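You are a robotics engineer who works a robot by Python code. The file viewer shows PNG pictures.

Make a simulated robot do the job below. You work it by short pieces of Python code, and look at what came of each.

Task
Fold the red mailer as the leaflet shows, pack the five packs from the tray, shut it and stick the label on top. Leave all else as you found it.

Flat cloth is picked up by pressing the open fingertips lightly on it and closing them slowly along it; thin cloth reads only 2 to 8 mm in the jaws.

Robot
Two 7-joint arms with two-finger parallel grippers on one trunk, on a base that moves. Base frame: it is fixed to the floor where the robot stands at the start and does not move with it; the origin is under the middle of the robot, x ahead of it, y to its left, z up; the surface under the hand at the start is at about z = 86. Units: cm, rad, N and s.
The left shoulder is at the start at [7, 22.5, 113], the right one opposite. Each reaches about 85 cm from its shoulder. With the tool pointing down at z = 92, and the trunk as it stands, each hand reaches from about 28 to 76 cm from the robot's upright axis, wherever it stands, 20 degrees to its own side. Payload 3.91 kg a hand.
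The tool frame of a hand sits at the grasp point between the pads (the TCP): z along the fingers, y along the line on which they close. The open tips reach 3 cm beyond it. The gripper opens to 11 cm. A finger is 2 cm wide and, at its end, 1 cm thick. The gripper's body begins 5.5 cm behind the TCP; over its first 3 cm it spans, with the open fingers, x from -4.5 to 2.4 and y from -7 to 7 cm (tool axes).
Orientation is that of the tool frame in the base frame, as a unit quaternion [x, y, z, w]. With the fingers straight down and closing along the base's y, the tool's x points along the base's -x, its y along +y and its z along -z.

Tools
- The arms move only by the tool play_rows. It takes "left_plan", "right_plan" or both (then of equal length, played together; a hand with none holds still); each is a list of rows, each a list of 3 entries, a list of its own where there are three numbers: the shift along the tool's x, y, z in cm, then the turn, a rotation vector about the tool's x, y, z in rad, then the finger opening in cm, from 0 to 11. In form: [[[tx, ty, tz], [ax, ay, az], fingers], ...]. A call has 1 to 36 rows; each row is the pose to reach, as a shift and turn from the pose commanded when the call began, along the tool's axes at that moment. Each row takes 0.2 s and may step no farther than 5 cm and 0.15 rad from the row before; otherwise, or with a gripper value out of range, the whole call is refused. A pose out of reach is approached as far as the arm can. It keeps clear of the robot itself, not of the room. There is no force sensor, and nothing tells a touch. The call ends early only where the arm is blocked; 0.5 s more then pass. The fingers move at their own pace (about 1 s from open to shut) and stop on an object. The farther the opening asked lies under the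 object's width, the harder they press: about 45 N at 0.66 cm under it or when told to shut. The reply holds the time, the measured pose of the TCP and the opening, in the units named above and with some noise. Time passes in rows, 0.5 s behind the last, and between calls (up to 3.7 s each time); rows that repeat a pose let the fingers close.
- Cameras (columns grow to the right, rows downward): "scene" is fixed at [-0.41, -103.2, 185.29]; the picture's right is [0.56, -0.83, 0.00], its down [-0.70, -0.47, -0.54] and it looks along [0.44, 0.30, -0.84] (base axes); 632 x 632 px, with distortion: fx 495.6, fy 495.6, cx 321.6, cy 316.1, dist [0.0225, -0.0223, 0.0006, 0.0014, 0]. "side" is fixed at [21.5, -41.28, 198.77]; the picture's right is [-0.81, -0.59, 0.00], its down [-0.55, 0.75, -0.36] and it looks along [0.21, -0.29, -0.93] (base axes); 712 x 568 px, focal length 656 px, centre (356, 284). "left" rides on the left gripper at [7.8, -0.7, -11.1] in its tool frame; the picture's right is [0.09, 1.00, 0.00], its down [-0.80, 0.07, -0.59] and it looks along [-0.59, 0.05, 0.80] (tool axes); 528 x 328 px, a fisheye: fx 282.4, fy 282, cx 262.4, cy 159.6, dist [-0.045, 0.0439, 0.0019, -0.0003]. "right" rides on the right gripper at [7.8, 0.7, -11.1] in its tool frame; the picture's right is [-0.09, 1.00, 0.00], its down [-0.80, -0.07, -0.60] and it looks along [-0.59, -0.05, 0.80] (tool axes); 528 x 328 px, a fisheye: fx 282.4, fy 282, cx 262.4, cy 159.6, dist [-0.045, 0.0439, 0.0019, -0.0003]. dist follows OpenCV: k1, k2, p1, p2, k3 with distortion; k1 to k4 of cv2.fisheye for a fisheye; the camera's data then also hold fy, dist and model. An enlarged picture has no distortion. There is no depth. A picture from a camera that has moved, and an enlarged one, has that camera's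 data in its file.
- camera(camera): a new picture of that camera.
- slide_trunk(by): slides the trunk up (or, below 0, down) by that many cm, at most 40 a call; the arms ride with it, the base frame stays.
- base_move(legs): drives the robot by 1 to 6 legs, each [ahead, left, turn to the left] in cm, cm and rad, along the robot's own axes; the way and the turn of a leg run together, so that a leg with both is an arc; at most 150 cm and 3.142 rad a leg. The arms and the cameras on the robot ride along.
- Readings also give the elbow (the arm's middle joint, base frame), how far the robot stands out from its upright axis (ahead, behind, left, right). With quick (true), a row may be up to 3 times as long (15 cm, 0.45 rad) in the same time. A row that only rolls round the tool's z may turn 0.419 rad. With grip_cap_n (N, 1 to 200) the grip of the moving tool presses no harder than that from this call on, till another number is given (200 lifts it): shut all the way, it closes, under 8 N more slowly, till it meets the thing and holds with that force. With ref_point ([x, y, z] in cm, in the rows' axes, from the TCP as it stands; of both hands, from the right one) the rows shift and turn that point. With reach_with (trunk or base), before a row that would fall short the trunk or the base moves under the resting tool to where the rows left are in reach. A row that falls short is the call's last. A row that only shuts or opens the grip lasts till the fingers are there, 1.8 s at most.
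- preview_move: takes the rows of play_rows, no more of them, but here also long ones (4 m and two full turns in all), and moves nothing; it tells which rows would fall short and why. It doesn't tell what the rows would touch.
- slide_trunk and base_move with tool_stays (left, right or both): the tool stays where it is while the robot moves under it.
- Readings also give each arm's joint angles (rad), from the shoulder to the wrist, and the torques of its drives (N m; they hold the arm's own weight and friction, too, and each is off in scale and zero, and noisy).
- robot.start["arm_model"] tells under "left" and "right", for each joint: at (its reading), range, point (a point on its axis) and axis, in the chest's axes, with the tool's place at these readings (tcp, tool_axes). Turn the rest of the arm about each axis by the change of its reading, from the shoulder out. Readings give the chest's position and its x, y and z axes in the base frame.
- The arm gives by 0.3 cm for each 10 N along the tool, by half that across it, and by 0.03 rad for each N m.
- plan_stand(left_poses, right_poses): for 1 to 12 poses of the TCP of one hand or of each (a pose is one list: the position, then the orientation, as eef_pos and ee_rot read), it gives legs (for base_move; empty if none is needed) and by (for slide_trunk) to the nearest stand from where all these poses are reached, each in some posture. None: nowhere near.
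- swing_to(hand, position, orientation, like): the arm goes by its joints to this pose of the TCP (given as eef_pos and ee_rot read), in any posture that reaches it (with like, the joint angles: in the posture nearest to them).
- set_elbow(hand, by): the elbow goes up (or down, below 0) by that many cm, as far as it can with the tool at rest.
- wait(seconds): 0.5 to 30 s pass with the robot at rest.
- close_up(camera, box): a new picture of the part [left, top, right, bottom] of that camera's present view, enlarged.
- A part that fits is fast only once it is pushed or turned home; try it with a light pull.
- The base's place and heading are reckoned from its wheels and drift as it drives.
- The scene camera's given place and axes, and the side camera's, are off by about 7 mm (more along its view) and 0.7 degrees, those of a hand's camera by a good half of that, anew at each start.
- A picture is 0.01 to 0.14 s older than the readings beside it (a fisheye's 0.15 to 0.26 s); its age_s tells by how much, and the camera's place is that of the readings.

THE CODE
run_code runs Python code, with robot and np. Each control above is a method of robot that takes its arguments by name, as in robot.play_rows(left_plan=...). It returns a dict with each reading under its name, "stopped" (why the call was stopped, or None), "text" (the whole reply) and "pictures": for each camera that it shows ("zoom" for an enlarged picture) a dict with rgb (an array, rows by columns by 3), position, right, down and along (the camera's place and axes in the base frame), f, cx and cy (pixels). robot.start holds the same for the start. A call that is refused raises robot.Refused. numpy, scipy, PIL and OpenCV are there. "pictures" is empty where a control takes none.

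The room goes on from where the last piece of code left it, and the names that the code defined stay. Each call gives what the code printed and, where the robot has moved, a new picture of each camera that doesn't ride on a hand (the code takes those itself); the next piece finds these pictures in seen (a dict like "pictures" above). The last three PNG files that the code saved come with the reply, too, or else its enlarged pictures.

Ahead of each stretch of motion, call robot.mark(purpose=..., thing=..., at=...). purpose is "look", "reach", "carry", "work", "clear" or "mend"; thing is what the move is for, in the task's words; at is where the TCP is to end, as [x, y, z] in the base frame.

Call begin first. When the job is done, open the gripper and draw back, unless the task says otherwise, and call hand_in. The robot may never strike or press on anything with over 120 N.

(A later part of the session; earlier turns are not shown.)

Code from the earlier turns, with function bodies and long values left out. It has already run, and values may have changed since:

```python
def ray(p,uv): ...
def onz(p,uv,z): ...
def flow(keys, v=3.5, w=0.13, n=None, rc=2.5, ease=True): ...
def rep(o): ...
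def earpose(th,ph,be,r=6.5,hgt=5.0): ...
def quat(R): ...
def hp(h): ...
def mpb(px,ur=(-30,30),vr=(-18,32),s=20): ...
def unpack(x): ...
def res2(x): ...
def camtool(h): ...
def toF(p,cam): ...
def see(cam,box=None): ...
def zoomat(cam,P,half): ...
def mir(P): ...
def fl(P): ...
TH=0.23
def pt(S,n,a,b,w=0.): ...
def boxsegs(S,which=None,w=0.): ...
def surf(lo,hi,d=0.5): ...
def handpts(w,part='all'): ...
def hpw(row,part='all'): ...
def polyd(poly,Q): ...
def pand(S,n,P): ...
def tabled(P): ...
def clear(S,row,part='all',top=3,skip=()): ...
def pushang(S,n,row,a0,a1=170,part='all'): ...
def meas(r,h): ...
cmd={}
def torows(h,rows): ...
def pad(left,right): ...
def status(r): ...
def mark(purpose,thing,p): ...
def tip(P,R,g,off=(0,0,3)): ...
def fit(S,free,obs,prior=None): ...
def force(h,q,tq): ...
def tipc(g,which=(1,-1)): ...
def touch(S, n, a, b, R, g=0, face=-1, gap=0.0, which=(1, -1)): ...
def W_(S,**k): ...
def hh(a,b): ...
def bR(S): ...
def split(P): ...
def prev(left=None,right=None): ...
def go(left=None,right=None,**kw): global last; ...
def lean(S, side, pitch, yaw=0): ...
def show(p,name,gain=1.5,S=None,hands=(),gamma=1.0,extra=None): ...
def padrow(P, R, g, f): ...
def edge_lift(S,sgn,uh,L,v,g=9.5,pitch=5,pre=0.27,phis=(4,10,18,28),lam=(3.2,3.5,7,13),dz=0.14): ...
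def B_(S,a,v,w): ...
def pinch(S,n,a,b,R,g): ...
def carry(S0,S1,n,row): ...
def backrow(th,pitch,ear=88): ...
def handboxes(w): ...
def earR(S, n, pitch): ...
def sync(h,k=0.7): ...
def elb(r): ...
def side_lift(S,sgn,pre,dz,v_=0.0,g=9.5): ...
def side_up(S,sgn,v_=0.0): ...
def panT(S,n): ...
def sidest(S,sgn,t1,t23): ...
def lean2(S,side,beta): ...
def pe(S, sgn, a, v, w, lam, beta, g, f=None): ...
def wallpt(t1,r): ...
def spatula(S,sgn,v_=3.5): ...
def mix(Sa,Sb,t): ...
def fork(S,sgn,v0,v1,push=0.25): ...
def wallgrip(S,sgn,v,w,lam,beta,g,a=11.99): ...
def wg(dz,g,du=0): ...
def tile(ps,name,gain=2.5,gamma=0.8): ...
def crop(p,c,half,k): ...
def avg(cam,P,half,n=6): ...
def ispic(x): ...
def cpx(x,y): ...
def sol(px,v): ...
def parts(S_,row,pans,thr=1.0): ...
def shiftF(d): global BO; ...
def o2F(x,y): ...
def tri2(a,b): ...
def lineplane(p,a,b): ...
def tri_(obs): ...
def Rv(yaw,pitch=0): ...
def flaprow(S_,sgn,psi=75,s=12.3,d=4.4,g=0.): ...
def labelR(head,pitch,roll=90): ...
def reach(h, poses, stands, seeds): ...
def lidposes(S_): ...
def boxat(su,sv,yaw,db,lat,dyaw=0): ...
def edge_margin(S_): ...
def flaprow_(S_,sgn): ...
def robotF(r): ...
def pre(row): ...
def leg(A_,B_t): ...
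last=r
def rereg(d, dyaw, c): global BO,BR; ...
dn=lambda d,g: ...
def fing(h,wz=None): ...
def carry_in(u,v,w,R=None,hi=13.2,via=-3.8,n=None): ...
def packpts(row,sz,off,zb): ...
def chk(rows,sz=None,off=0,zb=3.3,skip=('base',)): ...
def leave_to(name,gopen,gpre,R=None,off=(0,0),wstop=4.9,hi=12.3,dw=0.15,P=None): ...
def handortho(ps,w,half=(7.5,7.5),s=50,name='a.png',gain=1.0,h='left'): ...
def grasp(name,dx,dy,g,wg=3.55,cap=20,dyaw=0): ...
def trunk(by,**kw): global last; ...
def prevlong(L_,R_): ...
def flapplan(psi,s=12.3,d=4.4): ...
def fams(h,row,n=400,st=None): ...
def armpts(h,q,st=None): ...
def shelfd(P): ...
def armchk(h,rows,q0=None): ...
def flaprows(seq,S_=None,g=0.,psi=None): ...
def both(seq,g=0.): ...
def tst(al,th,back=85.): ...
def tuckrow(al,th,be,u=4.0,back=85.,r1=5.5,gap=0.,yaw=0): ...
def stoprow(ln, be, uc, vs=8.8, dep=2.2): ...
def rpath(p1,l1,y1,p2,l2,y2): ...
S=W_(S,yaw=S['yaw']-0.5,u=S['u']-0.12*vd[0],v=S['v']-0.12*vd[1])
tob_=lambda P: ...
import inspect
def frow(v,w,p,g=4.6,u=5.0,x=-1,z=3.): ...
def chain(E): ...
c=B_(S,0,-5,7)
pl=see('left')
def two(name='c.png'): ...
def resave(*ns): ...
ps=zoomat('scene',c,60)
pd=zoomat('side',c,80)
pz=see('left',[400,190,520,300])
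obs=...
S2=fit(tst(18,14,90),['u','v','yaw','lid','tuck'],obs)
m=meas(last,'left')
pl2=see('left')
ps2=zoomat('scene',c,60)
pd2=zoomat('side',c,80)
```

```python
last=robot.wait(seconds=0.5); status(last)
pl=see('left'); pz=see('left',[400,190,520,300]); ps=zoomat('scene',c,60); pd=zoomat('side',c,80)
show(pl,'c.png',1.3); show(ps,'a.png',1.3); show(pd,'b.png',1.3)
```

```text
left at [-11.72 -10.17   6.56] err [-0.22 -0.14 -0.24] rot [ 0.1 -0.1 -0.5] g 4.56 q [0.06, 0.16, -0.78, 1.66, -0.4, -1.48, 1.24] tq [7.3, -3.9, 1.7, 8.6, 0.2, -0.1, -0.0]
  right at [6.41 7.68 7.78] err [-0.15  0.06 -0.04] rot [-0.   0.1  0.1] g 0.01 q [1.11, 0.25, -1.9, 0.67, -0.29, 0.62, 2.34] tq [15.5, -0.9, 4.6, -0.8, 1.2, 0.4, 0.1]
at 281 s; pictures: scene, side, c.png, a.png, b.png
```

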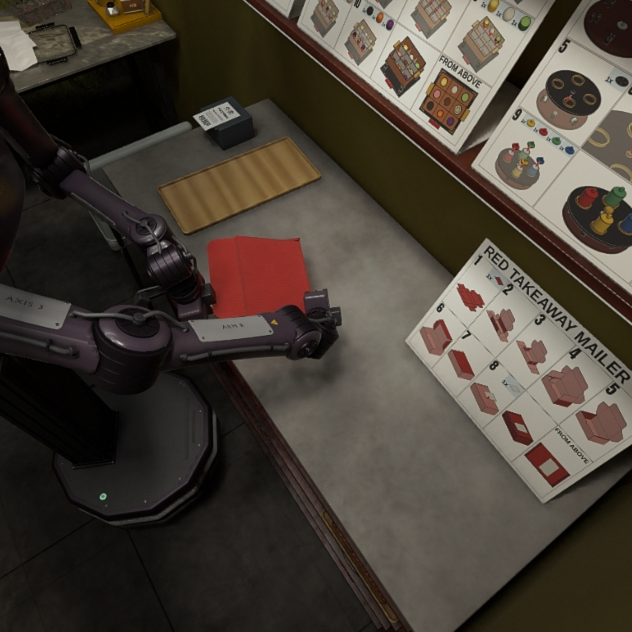

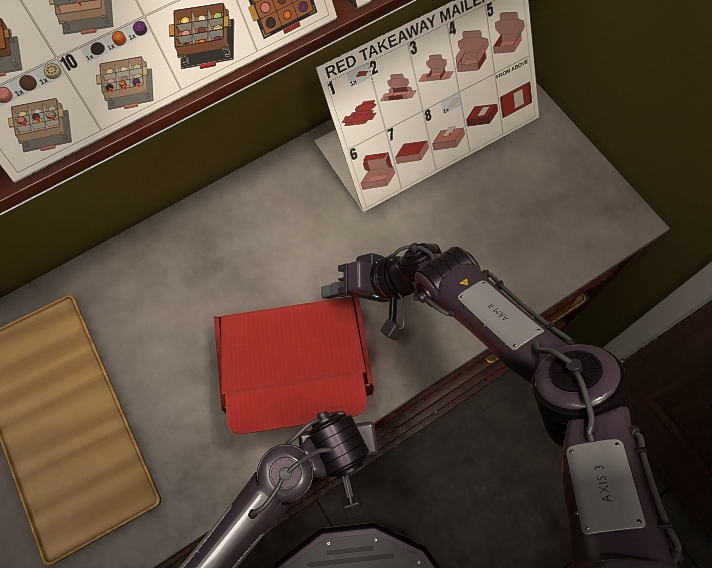

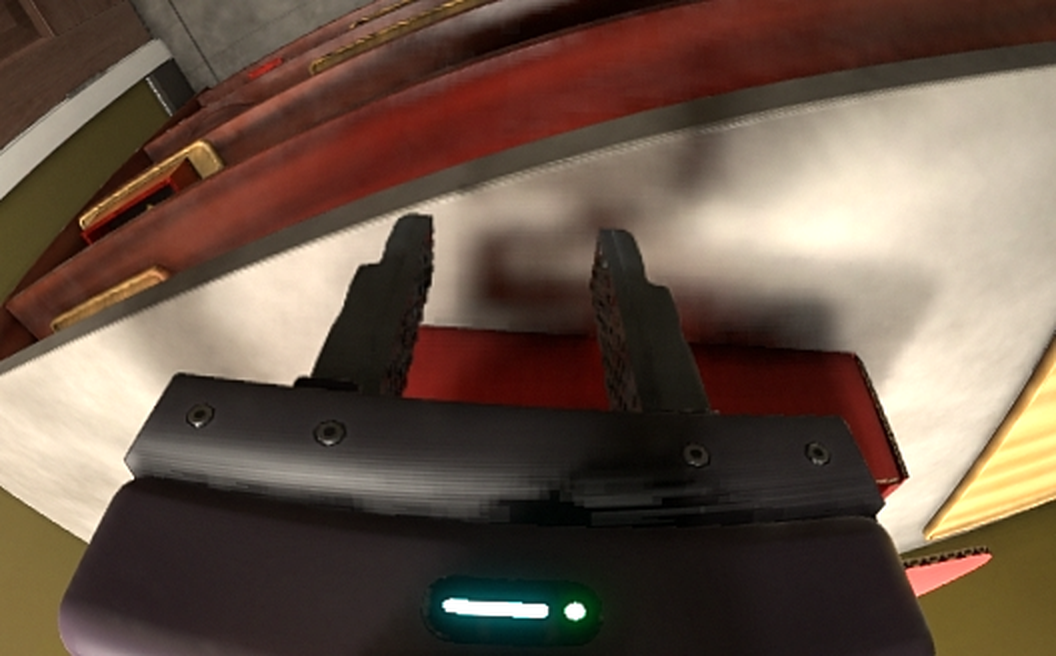

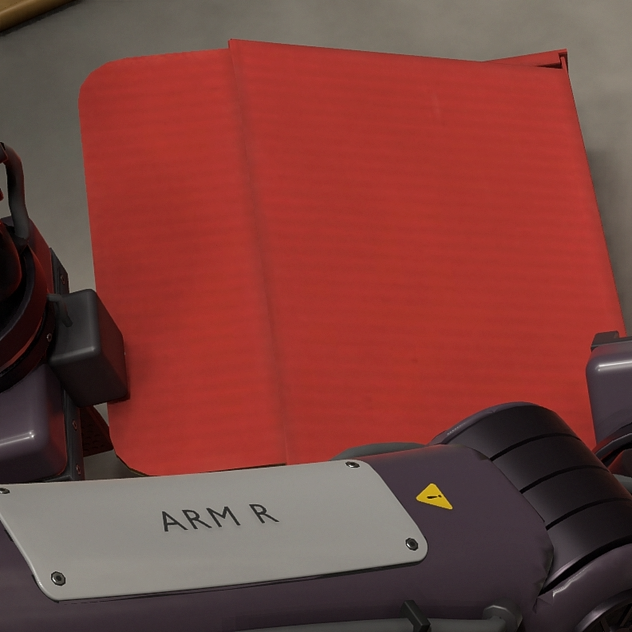

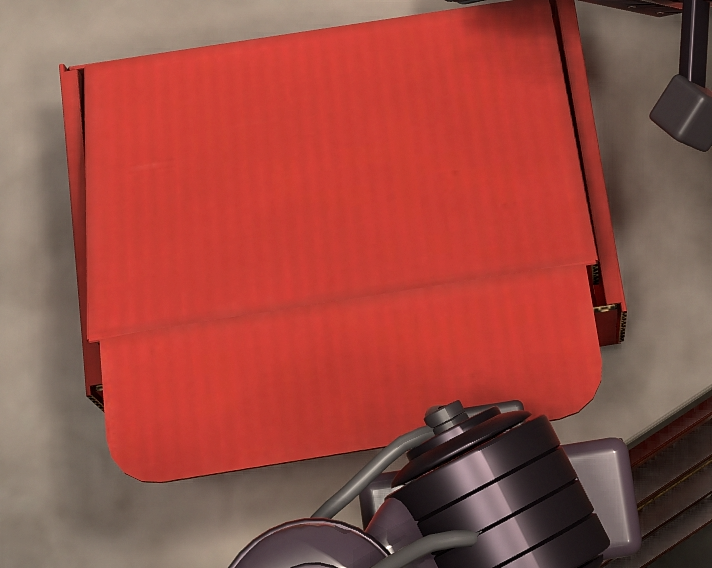

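```python
q1=see('left',[400,160,500,260]); q2=see('left',[195,135,305,205]); q3=see('left',[430,250,520,320])
S1=tst(19.5,17,90)
show(q1,'a.png',3,S=S1); show(q2,'b.png',3,S=S1); show(q3,'c.png',1.5,S=S1)
print(q1['rgb'].shape,q2['rgb'].shape,q3['rgb'].shape)
```

```text
(528, 528, 3) (528, 528, 3) (528, 528, 3)
at 281 s; pictures: a.png, b.png, c.png
```

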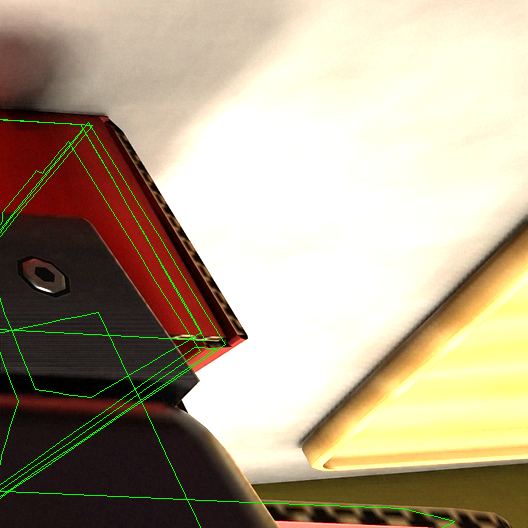

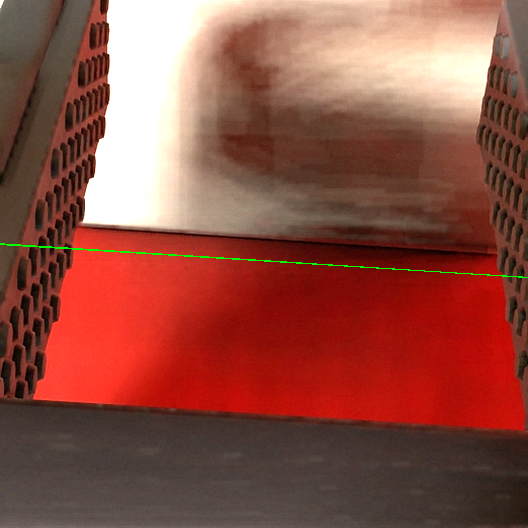

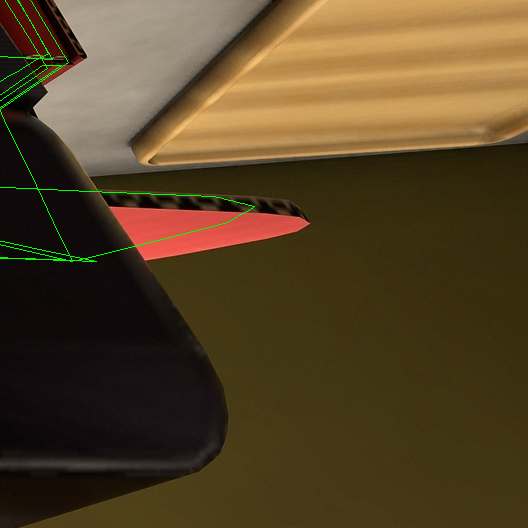

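```python
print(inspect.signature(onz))
for p,px in [(q2,(100,227)),(q2,(490,254)),(q1,(20,110)),(q1,(103,117))]: print(np.round(tob_(onz(p,px,-0.15)),2))
for px in [(180,336),(215,339),(247,338)]: print('top',np.round(tob_(onz(q1,px,7.12)),2))
def onv(p,px,v):
    o=tob_(p['position']); d=bR(S).T@ray(p,np.array(px,float)); return o+d*(v-o[1])/d[1]
for px in [(120,207),(120,193),(260,211),(305,222)]: print('edge',np.round(onv(q3,px,-13.35),2))
K=[cmd['left'],frow(-14.6,8.5,4,u=4.7),frow(-13.8,11.3,0,u=4.7)]
R_=flow(K,v=2.2,rc=0.8); prev(R_)
KB=[K[-1],frow(-12.3,10.0,1,u=4.7),frow(-10,8.6,4,u=4.7),frow(-7.0,8.1,8,u=4.7),frow(-7.0,7.1,8,u=4.7)]
RB=flow(KB,v=1.2,rc=0.8); print(armchk('left',R_+RB)); print([hh(k,cmd['right']) for k in KB])
```

```text
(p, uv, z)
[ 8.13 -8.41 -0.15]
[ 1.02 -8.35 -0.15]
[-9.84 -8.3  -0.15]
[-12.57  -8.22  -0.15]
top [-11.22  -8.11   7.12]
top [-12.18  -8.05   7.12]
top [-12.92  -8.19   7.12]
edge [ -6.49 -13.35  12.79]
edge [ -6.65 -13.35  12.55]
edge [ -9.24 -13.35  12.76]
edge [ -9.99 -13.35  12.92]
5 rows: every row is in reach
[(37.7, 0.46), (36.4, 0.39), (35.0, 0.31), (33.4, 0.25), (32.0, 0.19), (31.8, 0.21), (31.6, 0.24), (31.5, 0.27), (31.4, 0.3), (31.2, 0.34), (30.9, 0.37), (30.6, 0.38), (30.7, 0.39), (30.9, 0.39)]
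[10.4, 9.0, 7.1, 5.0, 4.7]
at 281 s; pictures: scene, side
```

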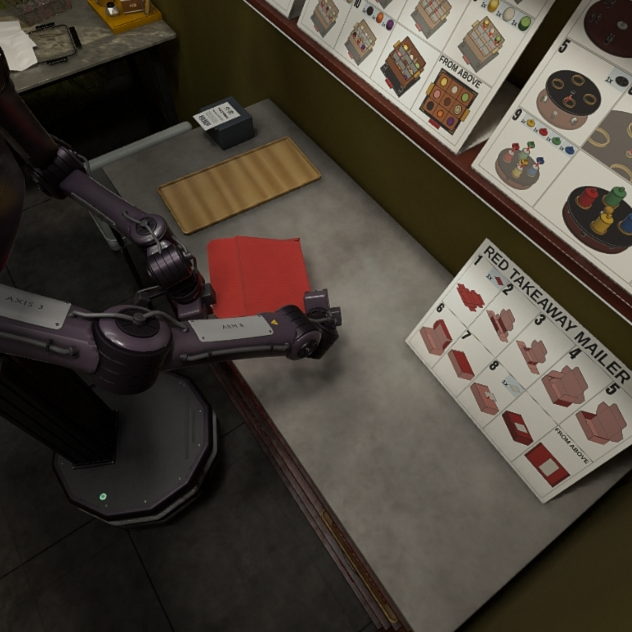

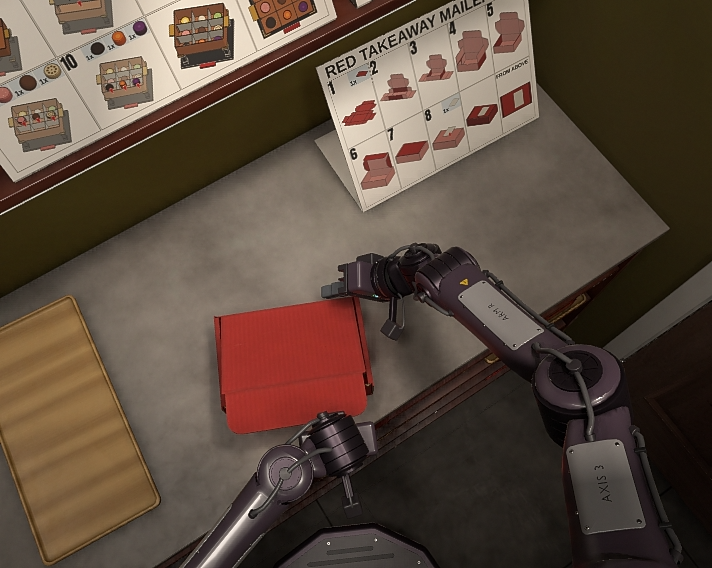

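```python
K=[cmd['left'],frow(-14.5,8.5,5,u=4.7),frow(-13.9,12.0,2,u=4.7)]
mark('reach','red mailer: edge of the front flap',K[-1][0])
go(flow(K,v=2.0,rc=0.8))
pl=see('left'); ps=zoomat('scene',c,60); pd=zoomat('side',c,80)
show(pl,'c.png',1.3); show(ps,'a.png',1.3); show(pd,'b.png',1.3)
```

```text
t 282.7 stopped None
  left at [-11.52  -9.18  14.94] err [-0.31 -0.01 -0.02] rot [-0.1  0.1 -0.5] g 4.56 q [-0.03, -0.11, -0.49, 1.8, -0.54, -1.82, 1.06] tq [7.9, -5.4, -1.7, 7.9, 0.2, -0.1, -0.0]
  right at [6.48 7.55 7.71] err [-0.08 -0.07 -0.11] rot [-0.   0.2  0.1] g 0.01 q [1.11, 0.25, -1.9, 0.68, -0.3, 0.61, 2.34] tq [16.0, -0.6, 4.7, -0.5, 1.2, 0.4, 0.0]
at 283 s; pictures: scene, side, c.png, a.png, b.png
```

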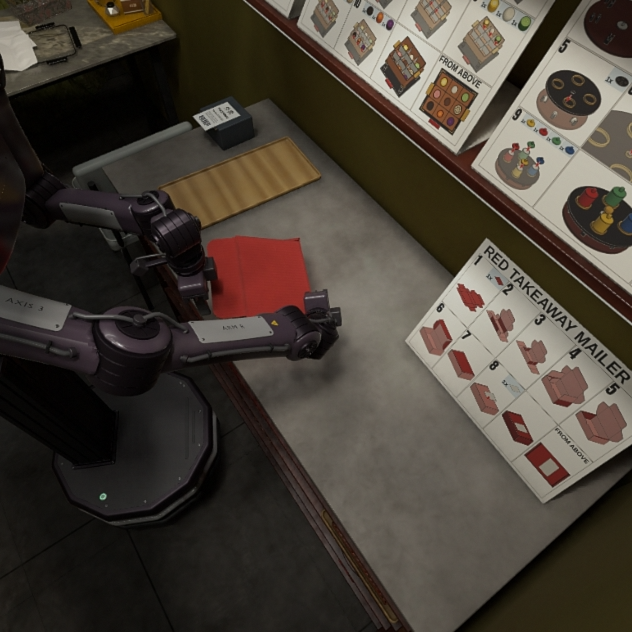

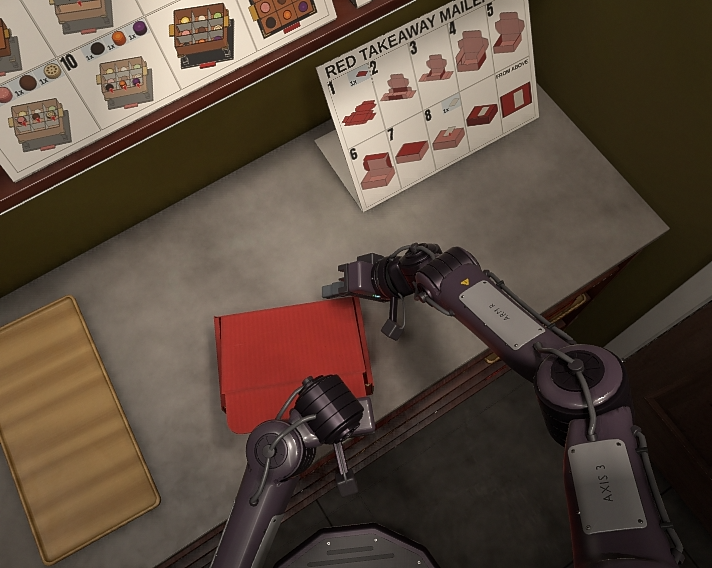

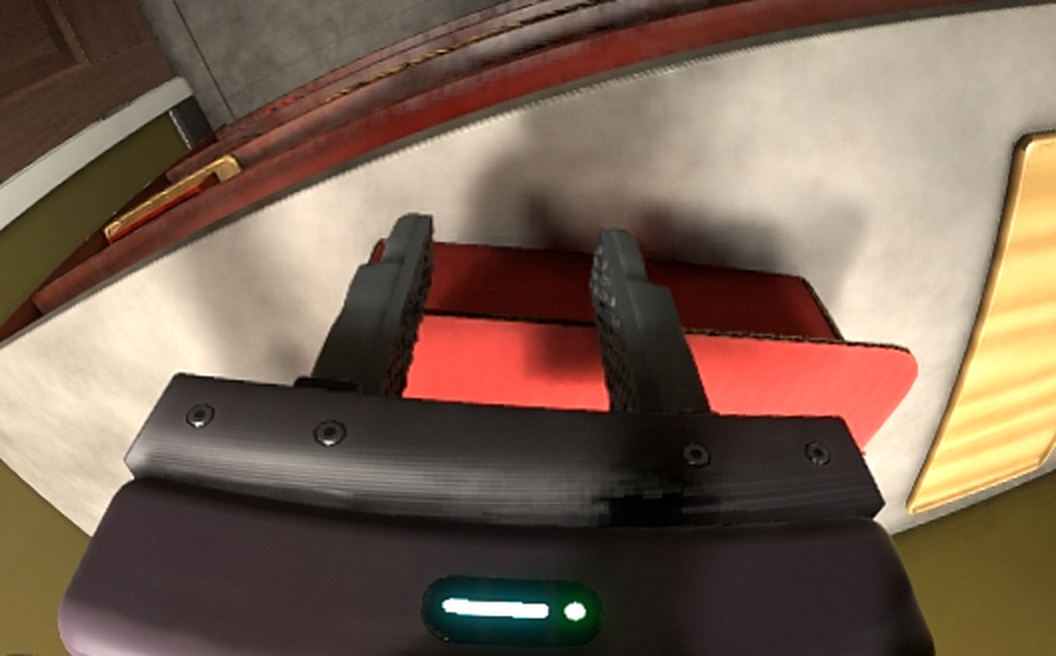

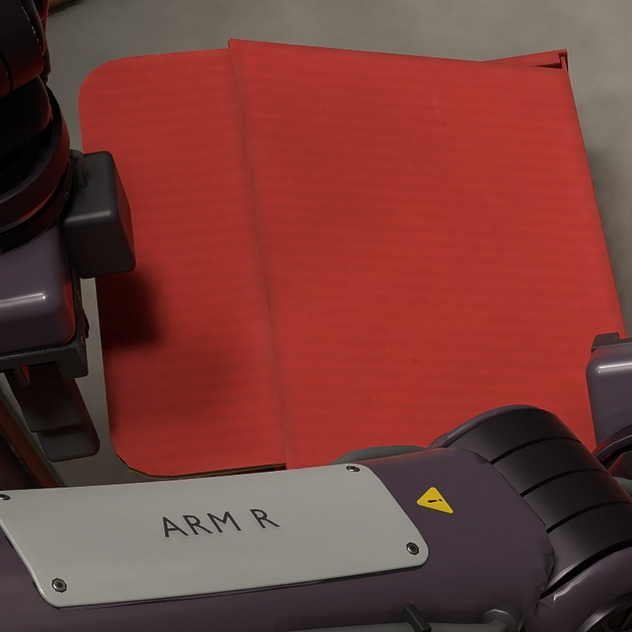

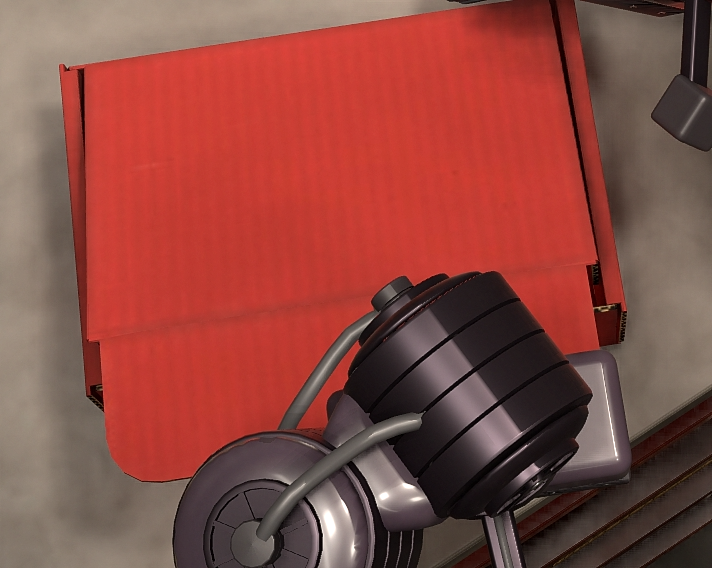

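```python
uu=4.8
KB=[cmd['left'],frow(-13.4,11.5,2,u=uu),frow(-12.3,10.5,2,u=uu),frow(-10,8.8,5,u=uu),frow(-7.15,8.05,8,u=uu)]
RB=flow(KB,v=0.9,rc=0.6); print(len(RB))
mark('work','red mailer: fold the front flap in',KB[-1][0])
go(RB)
pl=see('left'); pr=see('right'); ps=zoomat('scene',c,60); pd=zoomat('side',c,80)
show(pl,'c1.png',1.5); show(pr,'c2.png',1.3); two(); show(ps,'a.png',1.3); show(pd,'b.png',1.3); resave('c.png')
```

```text
11
t 285.2 stopped None
  left at [-7.42 -4.34 10.7 ] err [-0.24 -0.21 -0.18] rot [-0.2  0.2 -0.3] g 4.55 q [0.15, -0.01, -0.56, 1.57, -0.5, -1.59, 1.1] tq [11.9, -4.9, 0.7, 9.2, 0.5, 0.5, 0.0]
  right at [6.75 7.78 8.04] err [0.19 0.15 0.22] rot [ 0.2 -0.2  0. ] g 0.01 q [1.12, 0.25, -1.9, 0.68, -0.3, 0.62, 2.34] tq [12.0, -1.5, 3.0, 1.2, -0.1, 1.0, 0.1]
at 285 s; pictures: scene, side, a.png, b.png, c.png
```

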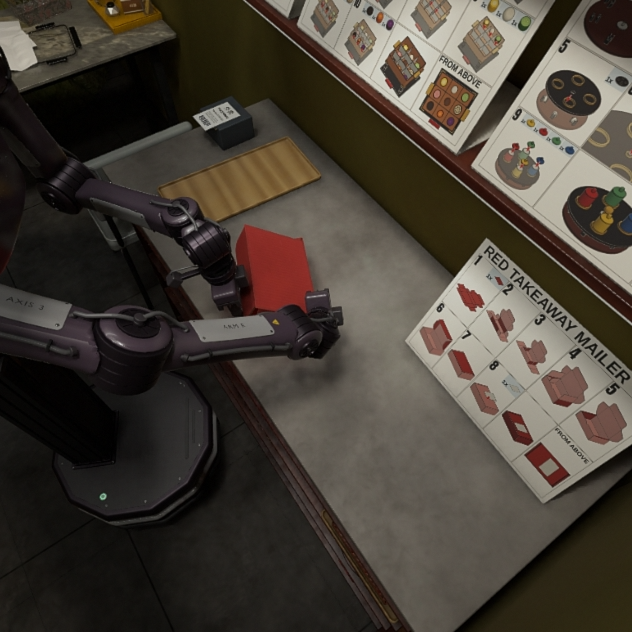

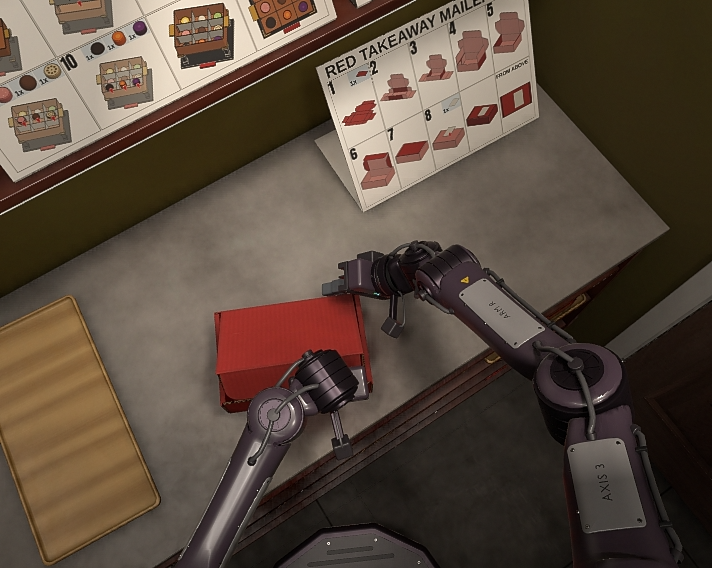

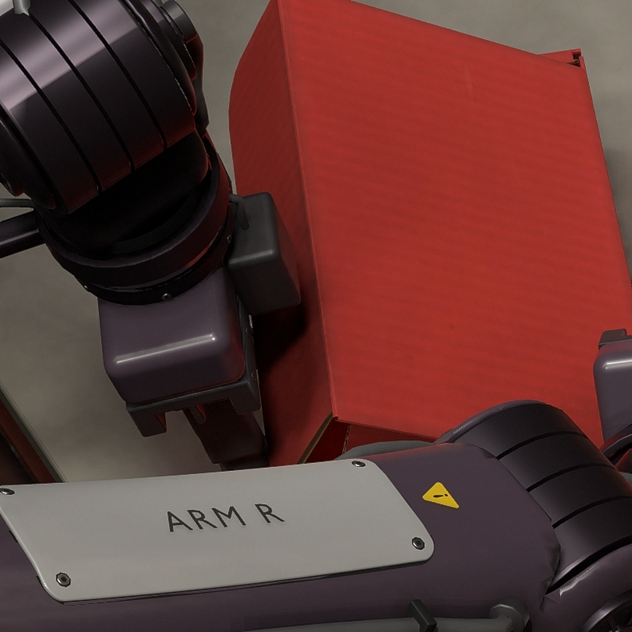

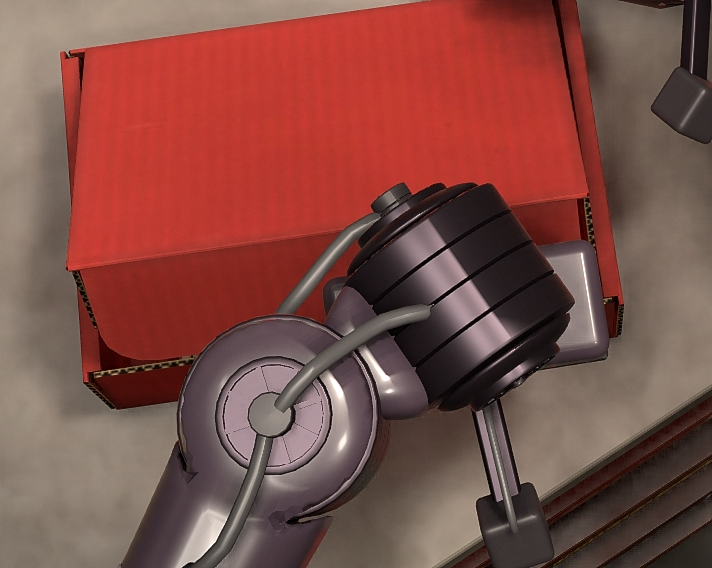

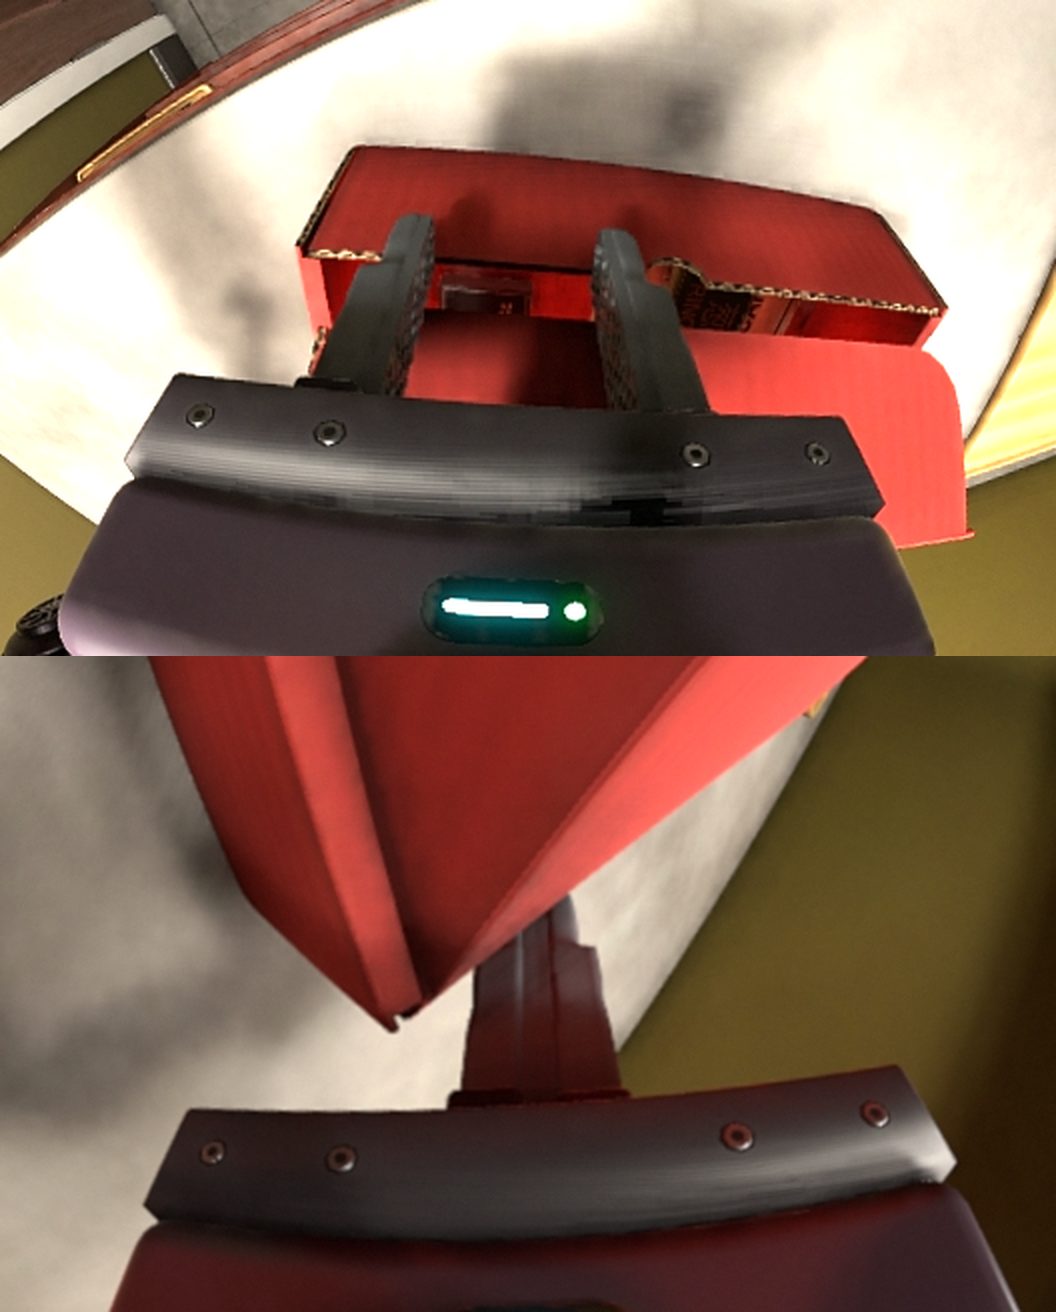

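```python
q1=see('left',[400,90,490,180]); q2=see('left',[205,100,315,190]); q3=see('left',[140,60,230,150])
show(q1,'a.png',1.6); show(q2,'b.png',2.2); show(q3,'c.png',1.6)
m=meas(last,'left'); print('far tip',np.round(tob_(m[0]+m[1]@[-1,0,3]),2),'near tip',np.round(tob_(m[0]+m[1]@[1,0,3]),2))
```

```text
far tip [ 4.74 -7.47  7.87] near tip [ 4.73 -9.46  7.6 ]
at 285 s; pictures: a.png, b.png, c.png
```

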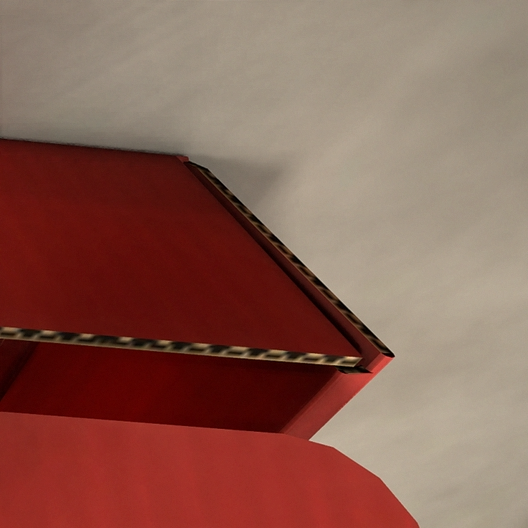

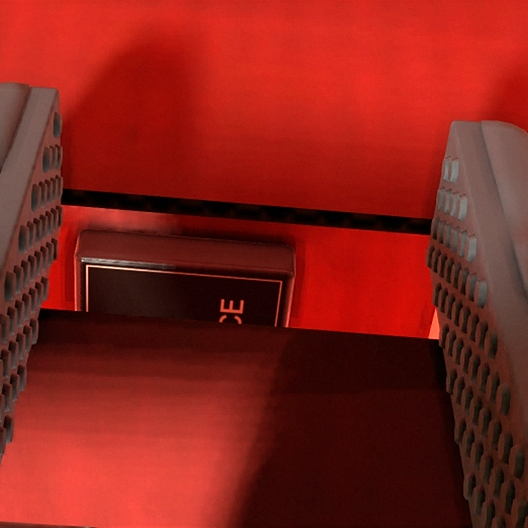

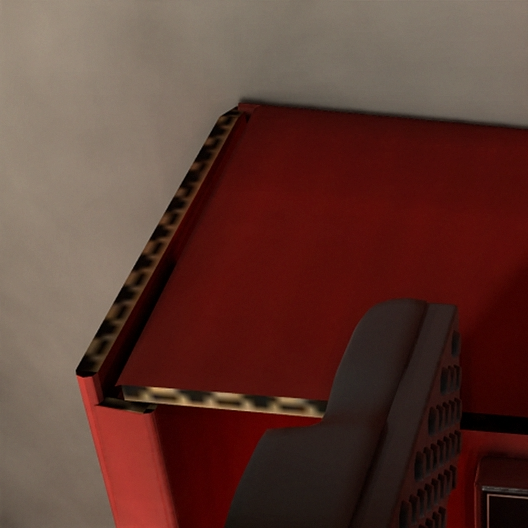

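```python
for p,px in [(q1,(0,338)),(q1,(355,367)),(q2,(70,204)),(q2,(425,234)),(q3,(125,400)),(q3,(320,416))]: print('top inner',np.round(tob_(onz(p,px,7.12)),2))
for p,px in [(q1,(0,327)),(q1,(360,357)),(q2,(70,189)),(q2,(425,218)),(q3,(122,386))]: print('top outer',np.round(tob_(onz(p,px,7.12)),2))
for p,px in [(q1,(0,138)),(q1,(185,155)),(q3,(243,102)),(q3,(520,126))]: print('foot',np.round(tob_(onz(p,px,-0.15)),2))
for p,px in [(q1,(0,412)),(q1,(280,432)),(q2,(42,309)),(q2,(438,340))]: print('edge',np.round(onv(p,px,-7.6),2))
print('side tops',np.round(tob_(onz(q1,(394,357),7.15)),2),np.round(tob_(onz(q3,(77,373),7.15)),2))
for px in [(80,232),(295,247)]: print('bean',np.round(tob_(onz(q2,px,2.5)),2))
P,r_=tri_([(ps,(581,49)),(pd,(61,52))]); print(np.round(tob_(P),2),r_)
P,r_=tri_([(ps,(334,416)),(pd,(590,195))]); print('lid FR',np.round(tob_(P),2),r_)
```

```text
top inner [-5.44 -7.15  7.12]
top inner [-12.57  -7.07   7.12]
top inner [ 7.1  -7.34  7.12]
top inner [ 2.32 -7.26  7.12]
top inner [11.31 -7.39  7.12]
top inner [ 8.94 -7.36  7.12]
top outer [-5.31 -7.42  7.12]
top outer [-12.48  -7.32   7.12]
top outer [ 7.09 -7.59  7.12]
top outer [ 2.36 -7.54  7.12]
top outer [11.31 -7.61  7.12]
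foot [-8.06 -7.47 -0.15]
foot [-12.77  -7.42  -0.15]
foot [11.59 -7.73 -0.15]
foot [ 7.22 -7.71 -0.15]
edge [-4.28 -7.6   9.62]
edge [-9.16 -7.6   9.63]
edge [ 7.12 -7.6   9.46]
edge [ 2.38 -7.6   9.53]
side tops [-13.08  -7.41   7.15] [11.8  -7.78  7.15]
bean [ 7.63 -2.98  2.5 ]
bean [ 3.72 -2.99  2.5 ]
[-12.61   8.66   7.15] [0.02, 0.02]
lid FR [10.87 -4.83 15.93] [0.03, 0.03]
at 285 s; pictures: none, as the robot has not moved
```

```python
print(force('right',last['right_joint angles'],np.array(last['right_joint torques'])-[15.7,-0.9,4.65,-0.6,1.2,0.4,0.05]))
P0=B_(S,-0.6,0.6,0); S=W_(S,u=P0[0],v=P0[1],yaw=S['yaw']-0.8); ud,vd=bR(S)[:,0],bR(S)[:,1]
m=meas(last,'left'); print('far tip',np.round(tob_(m[0]+m[1]@[-1,0,3]),2), 'cmd',np.round(tob_(cmd['left'][0]+cmd['left'][1]@[-1,0,3]),2))
m=meas(last,'right'); print('stop',np.round(tob_(m[0]+m[1]@[1,0,0.8]),2))
S1=tst(34,98,90); show(pl,'c1.png',1.5,S=S1); show(pr,'c2.png',1.3,S=S1); two(); show(ps,'a.png',1.3,S=S1,hands=('left','right')); show(pd,'b.png',1.3,S=S1); resave('c.png')
```

```text
(array([ 0.3, -5.6, -1.6]), array([ 0. , -0.1, -0.1, -0.1,  0.1,  0.1, -0. ]))
far tip [ 5.45 -8.    7.87] cmd [ 5.51 -7.67  8.05]
stop [8.27 8.1  7.36]
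at 285 s; pictures: a.png, b.png, c.png
```

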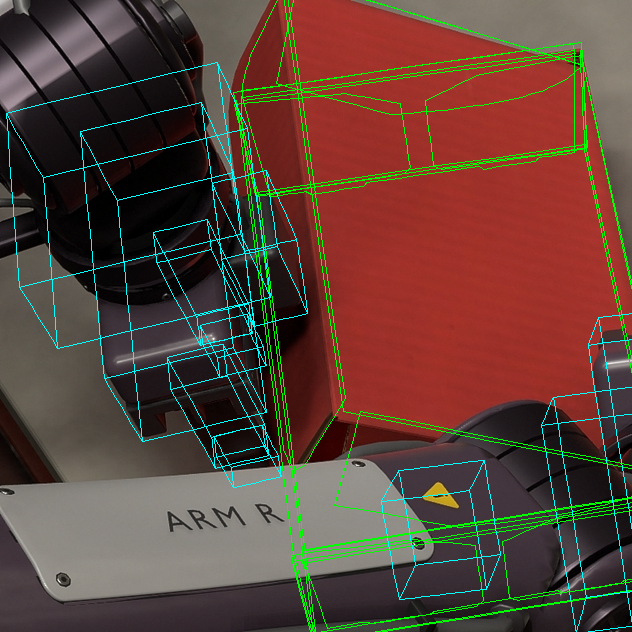

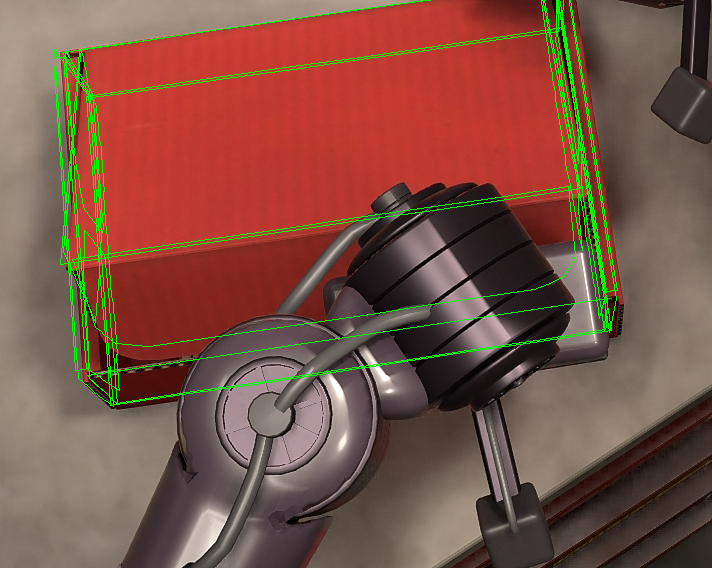

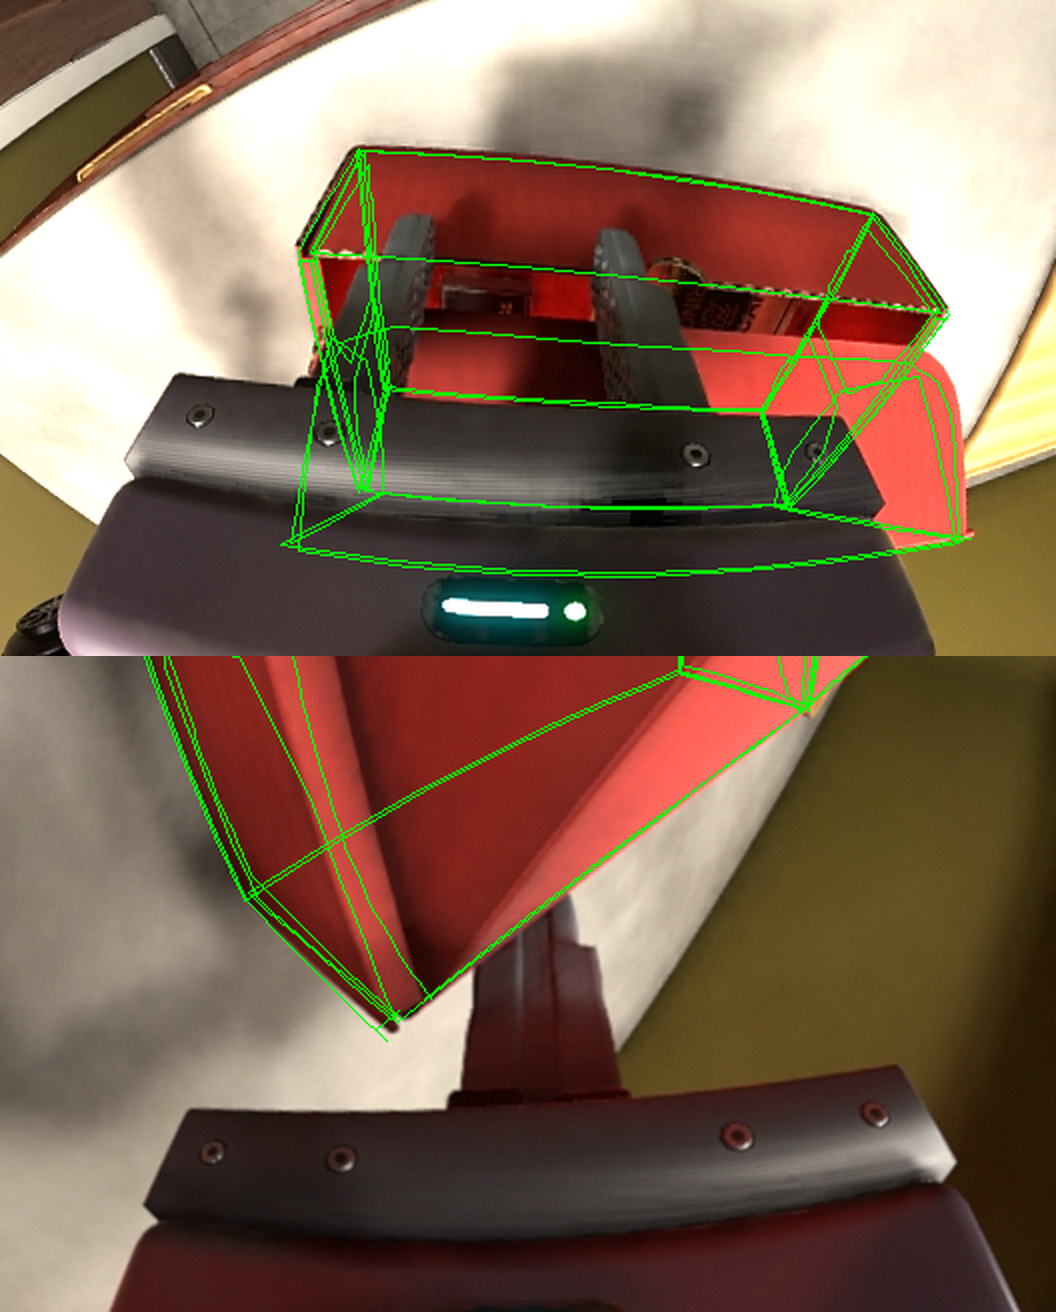

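```python
uu=5.5
KB=[cmd['left'],frow(-6.5,8.0,8,u=uu),frow(-6.45,6.85,8,u=uu)]
RB=flow(KB,v=0.6,rc=0.4); print(len(RB))
mark('work','red mailer: guide the front flap inside the front wall',KB[-1][0])
tq0=np.array(last['left_joint torques'])
go(RB)
print(force('left',last['left_joint angles'],np.array(last['left_joint torques'])-tq0))
m=meas(last,'left'); print('far tip',np.round(tob_(m[0]+m[1]@[-1,0,3]),2),'near tip',np.round(tob_(m[0]+m[1]@[1,0,3]),2))
q1=see('left',[400,80,490,170]); q2=see('left',[205,100,315,190]); pl=see('left'); pd=zoomat('side',c,80)
S1=tst(31,106,90)
tile([q1,q2],'a.png',2,1); show(pd,'b.png',1.3); show(pl,'c.png',1.5,S=S1)
```

```text
5
t 286.4 stopped None
  left at [-6.67 -3.52 10.17] err [-0.24 -0.35  0.49] rot [ 0.1 -0.1 -0.2] g 4.58 q [0.19, -0.01, -0.56, 1.52, -0.49, -1.56, 1.09] tq [9.3, -2.0, 1.3, 4.4, 0.7, 1.0, 0.0]
  right at [6.73 7.73 8.03] err [0.17 0.11 0.21] rot [ 0.3 -0.4  0.1] g 0.01 q [1.12, 0.25, -1.9, 0.67, -0.29, 0.62, 2.33] tq [12.3, -2.0, 3.0, 1.5, -0.1, 1.4, 0.1]
(array([  1.5,   7. , -15.8]), array([-0.1,  0.2, -0.1,  0.2,  0. ,  0.2,  0. ]))
far tip [ 5.54 -6.87  7.35] near tip [ 5.54 -8.85  7.06]
at 286 s; pictures: scene, side, a.png, b.png, c.png
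```

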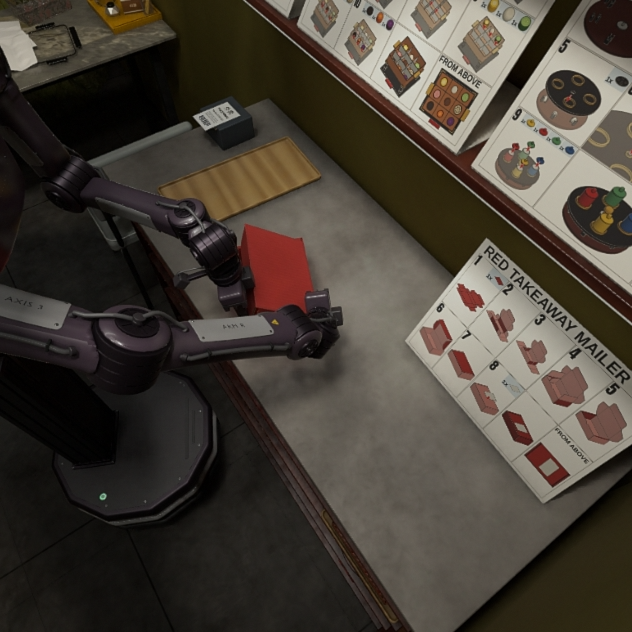

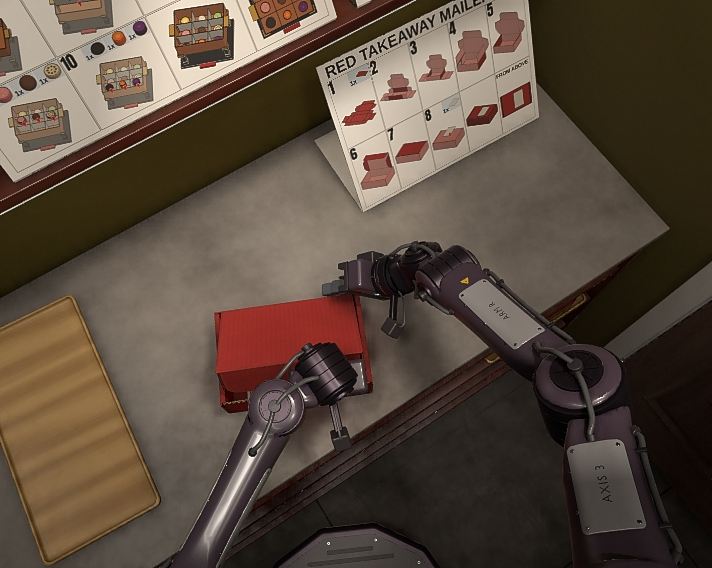

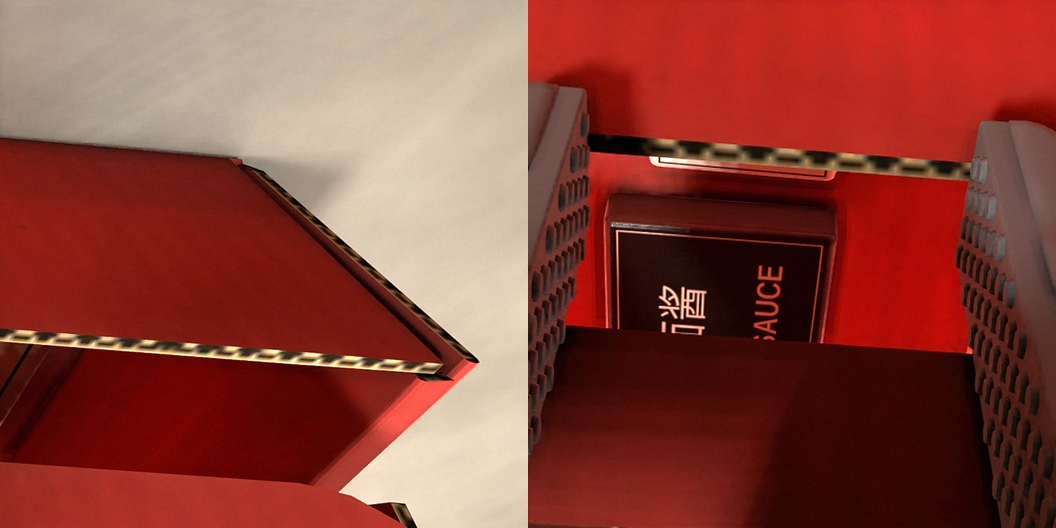

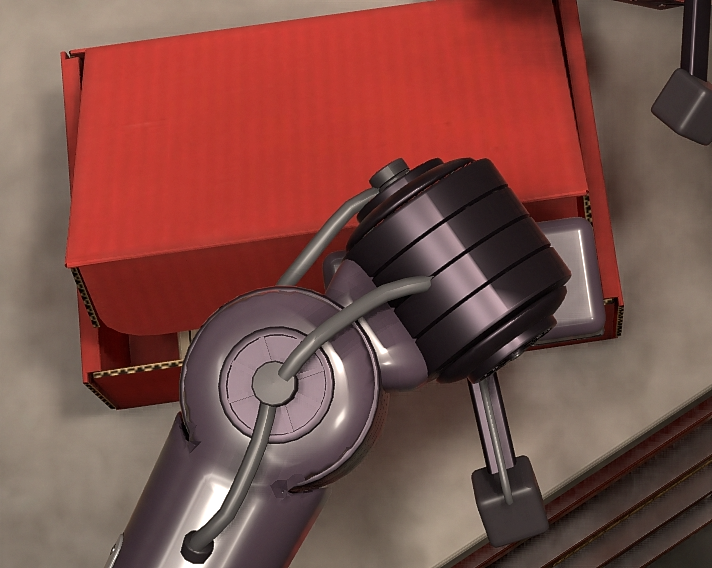

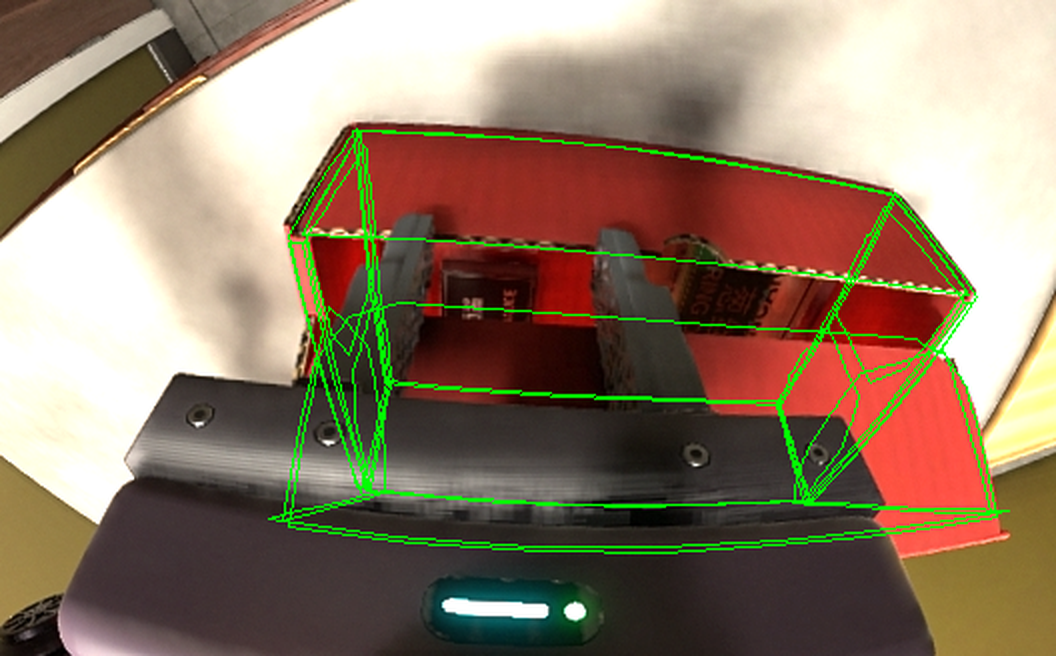

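```python
q4=see('left',[320,110,430,190]); show(q4,'a.png',3.5,gamma=0.85)
q5=zoomat('side',B_(S,-8,-7,5),22); show(q5,'b.png',2.0)
Rr=cmd['right'][1]
def lidrow(al,r,u=7.5,gap=0.,R=None): return touch(tst(al,105,90),'lid',u,15.2+r,Rr if R is None else R,0.,-1,gap)
K=[cmd['right'],(cmd['right'][0]+vd*0.8+[0,0,1.0],Rr,0),(cmd['right'][0]+vd*0.3+[0,0,4.5],Rr,0),lidrow(34,8.4,gap=1.5),lidrow(34,8.4),lidrow(26,8.4),lidrow(17,8.4)]
for k,al in zip(K,[34,34,34,34,34,26,17]): print(np.round(tob_(k[0]),1),hh(cmd['left'],k),parts(tst(al,105,90),k,['lid','back','sR','wR'],0.8))
RC=flow(K[:5],v=1.8,rc=0.8)+flow(K[4:],v=0.5,rc=0.2); print(len(RC)); prev(None,RC); print(armchk('right',RC))
```

```text
[8.9 8.7 7.8] 3.8 [('tip+', 'lid', 0.0), ('tip+', 'back', 0.0), ('tip-', 'lid', 0.0), ('tip-', 'back', 0.0), ('fin+', 'lid', 0.0), ('fin+', 'back', 0.21), ('fin-', 'lid', 0.0), ('fin-', 'back', 0.0)]
[8.9 9.5 8.8] 4.3 [('tip-', 'lid', 0.67), ('tip-', 'back', 0.64), ('fin-', 'lid', 0.48), ('fin-', 'back', 0.45)]
[ 8.9  9.  12.3] 4.2 []
[ 9.7  2.  16.2] 4.2 []
[ 9.7  1.2 15. ] 3.2 [('tip+', 'lid', 0.54), ('tip-', 'lid', 0.0), ('fin-', 'lid', 0.69)]
[ 9.7  0.4 14. ] 2.3 [('tip+', 'lid', 0.59), ('tip-', 'lid', 0.0)]
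[ 9.7 -0.3 12.7] 1.5 [('tip+', 'lid', 0.63), ('tip-', 'lid', 0.0)]
17
17 rows: every row is in reach
[(28.2, 0.56), (27.4, 0.63), (26.8, 0.67), (26.6, 0.7), (27.1, 0.7), (27.7, 0.71), (28.3, 0.72), (28.9, 0.72), (29.6, 0.72), (30.7, 0.72), (30.9, 0.73), (31.3, 0.73), (31.7, 0.73), (32.0, 0.74), (32.4, 0.74), (32.8, 0.74), (33.0, 0.75)]
at 286 s; pictures: scene, side, a.png, b.png
```

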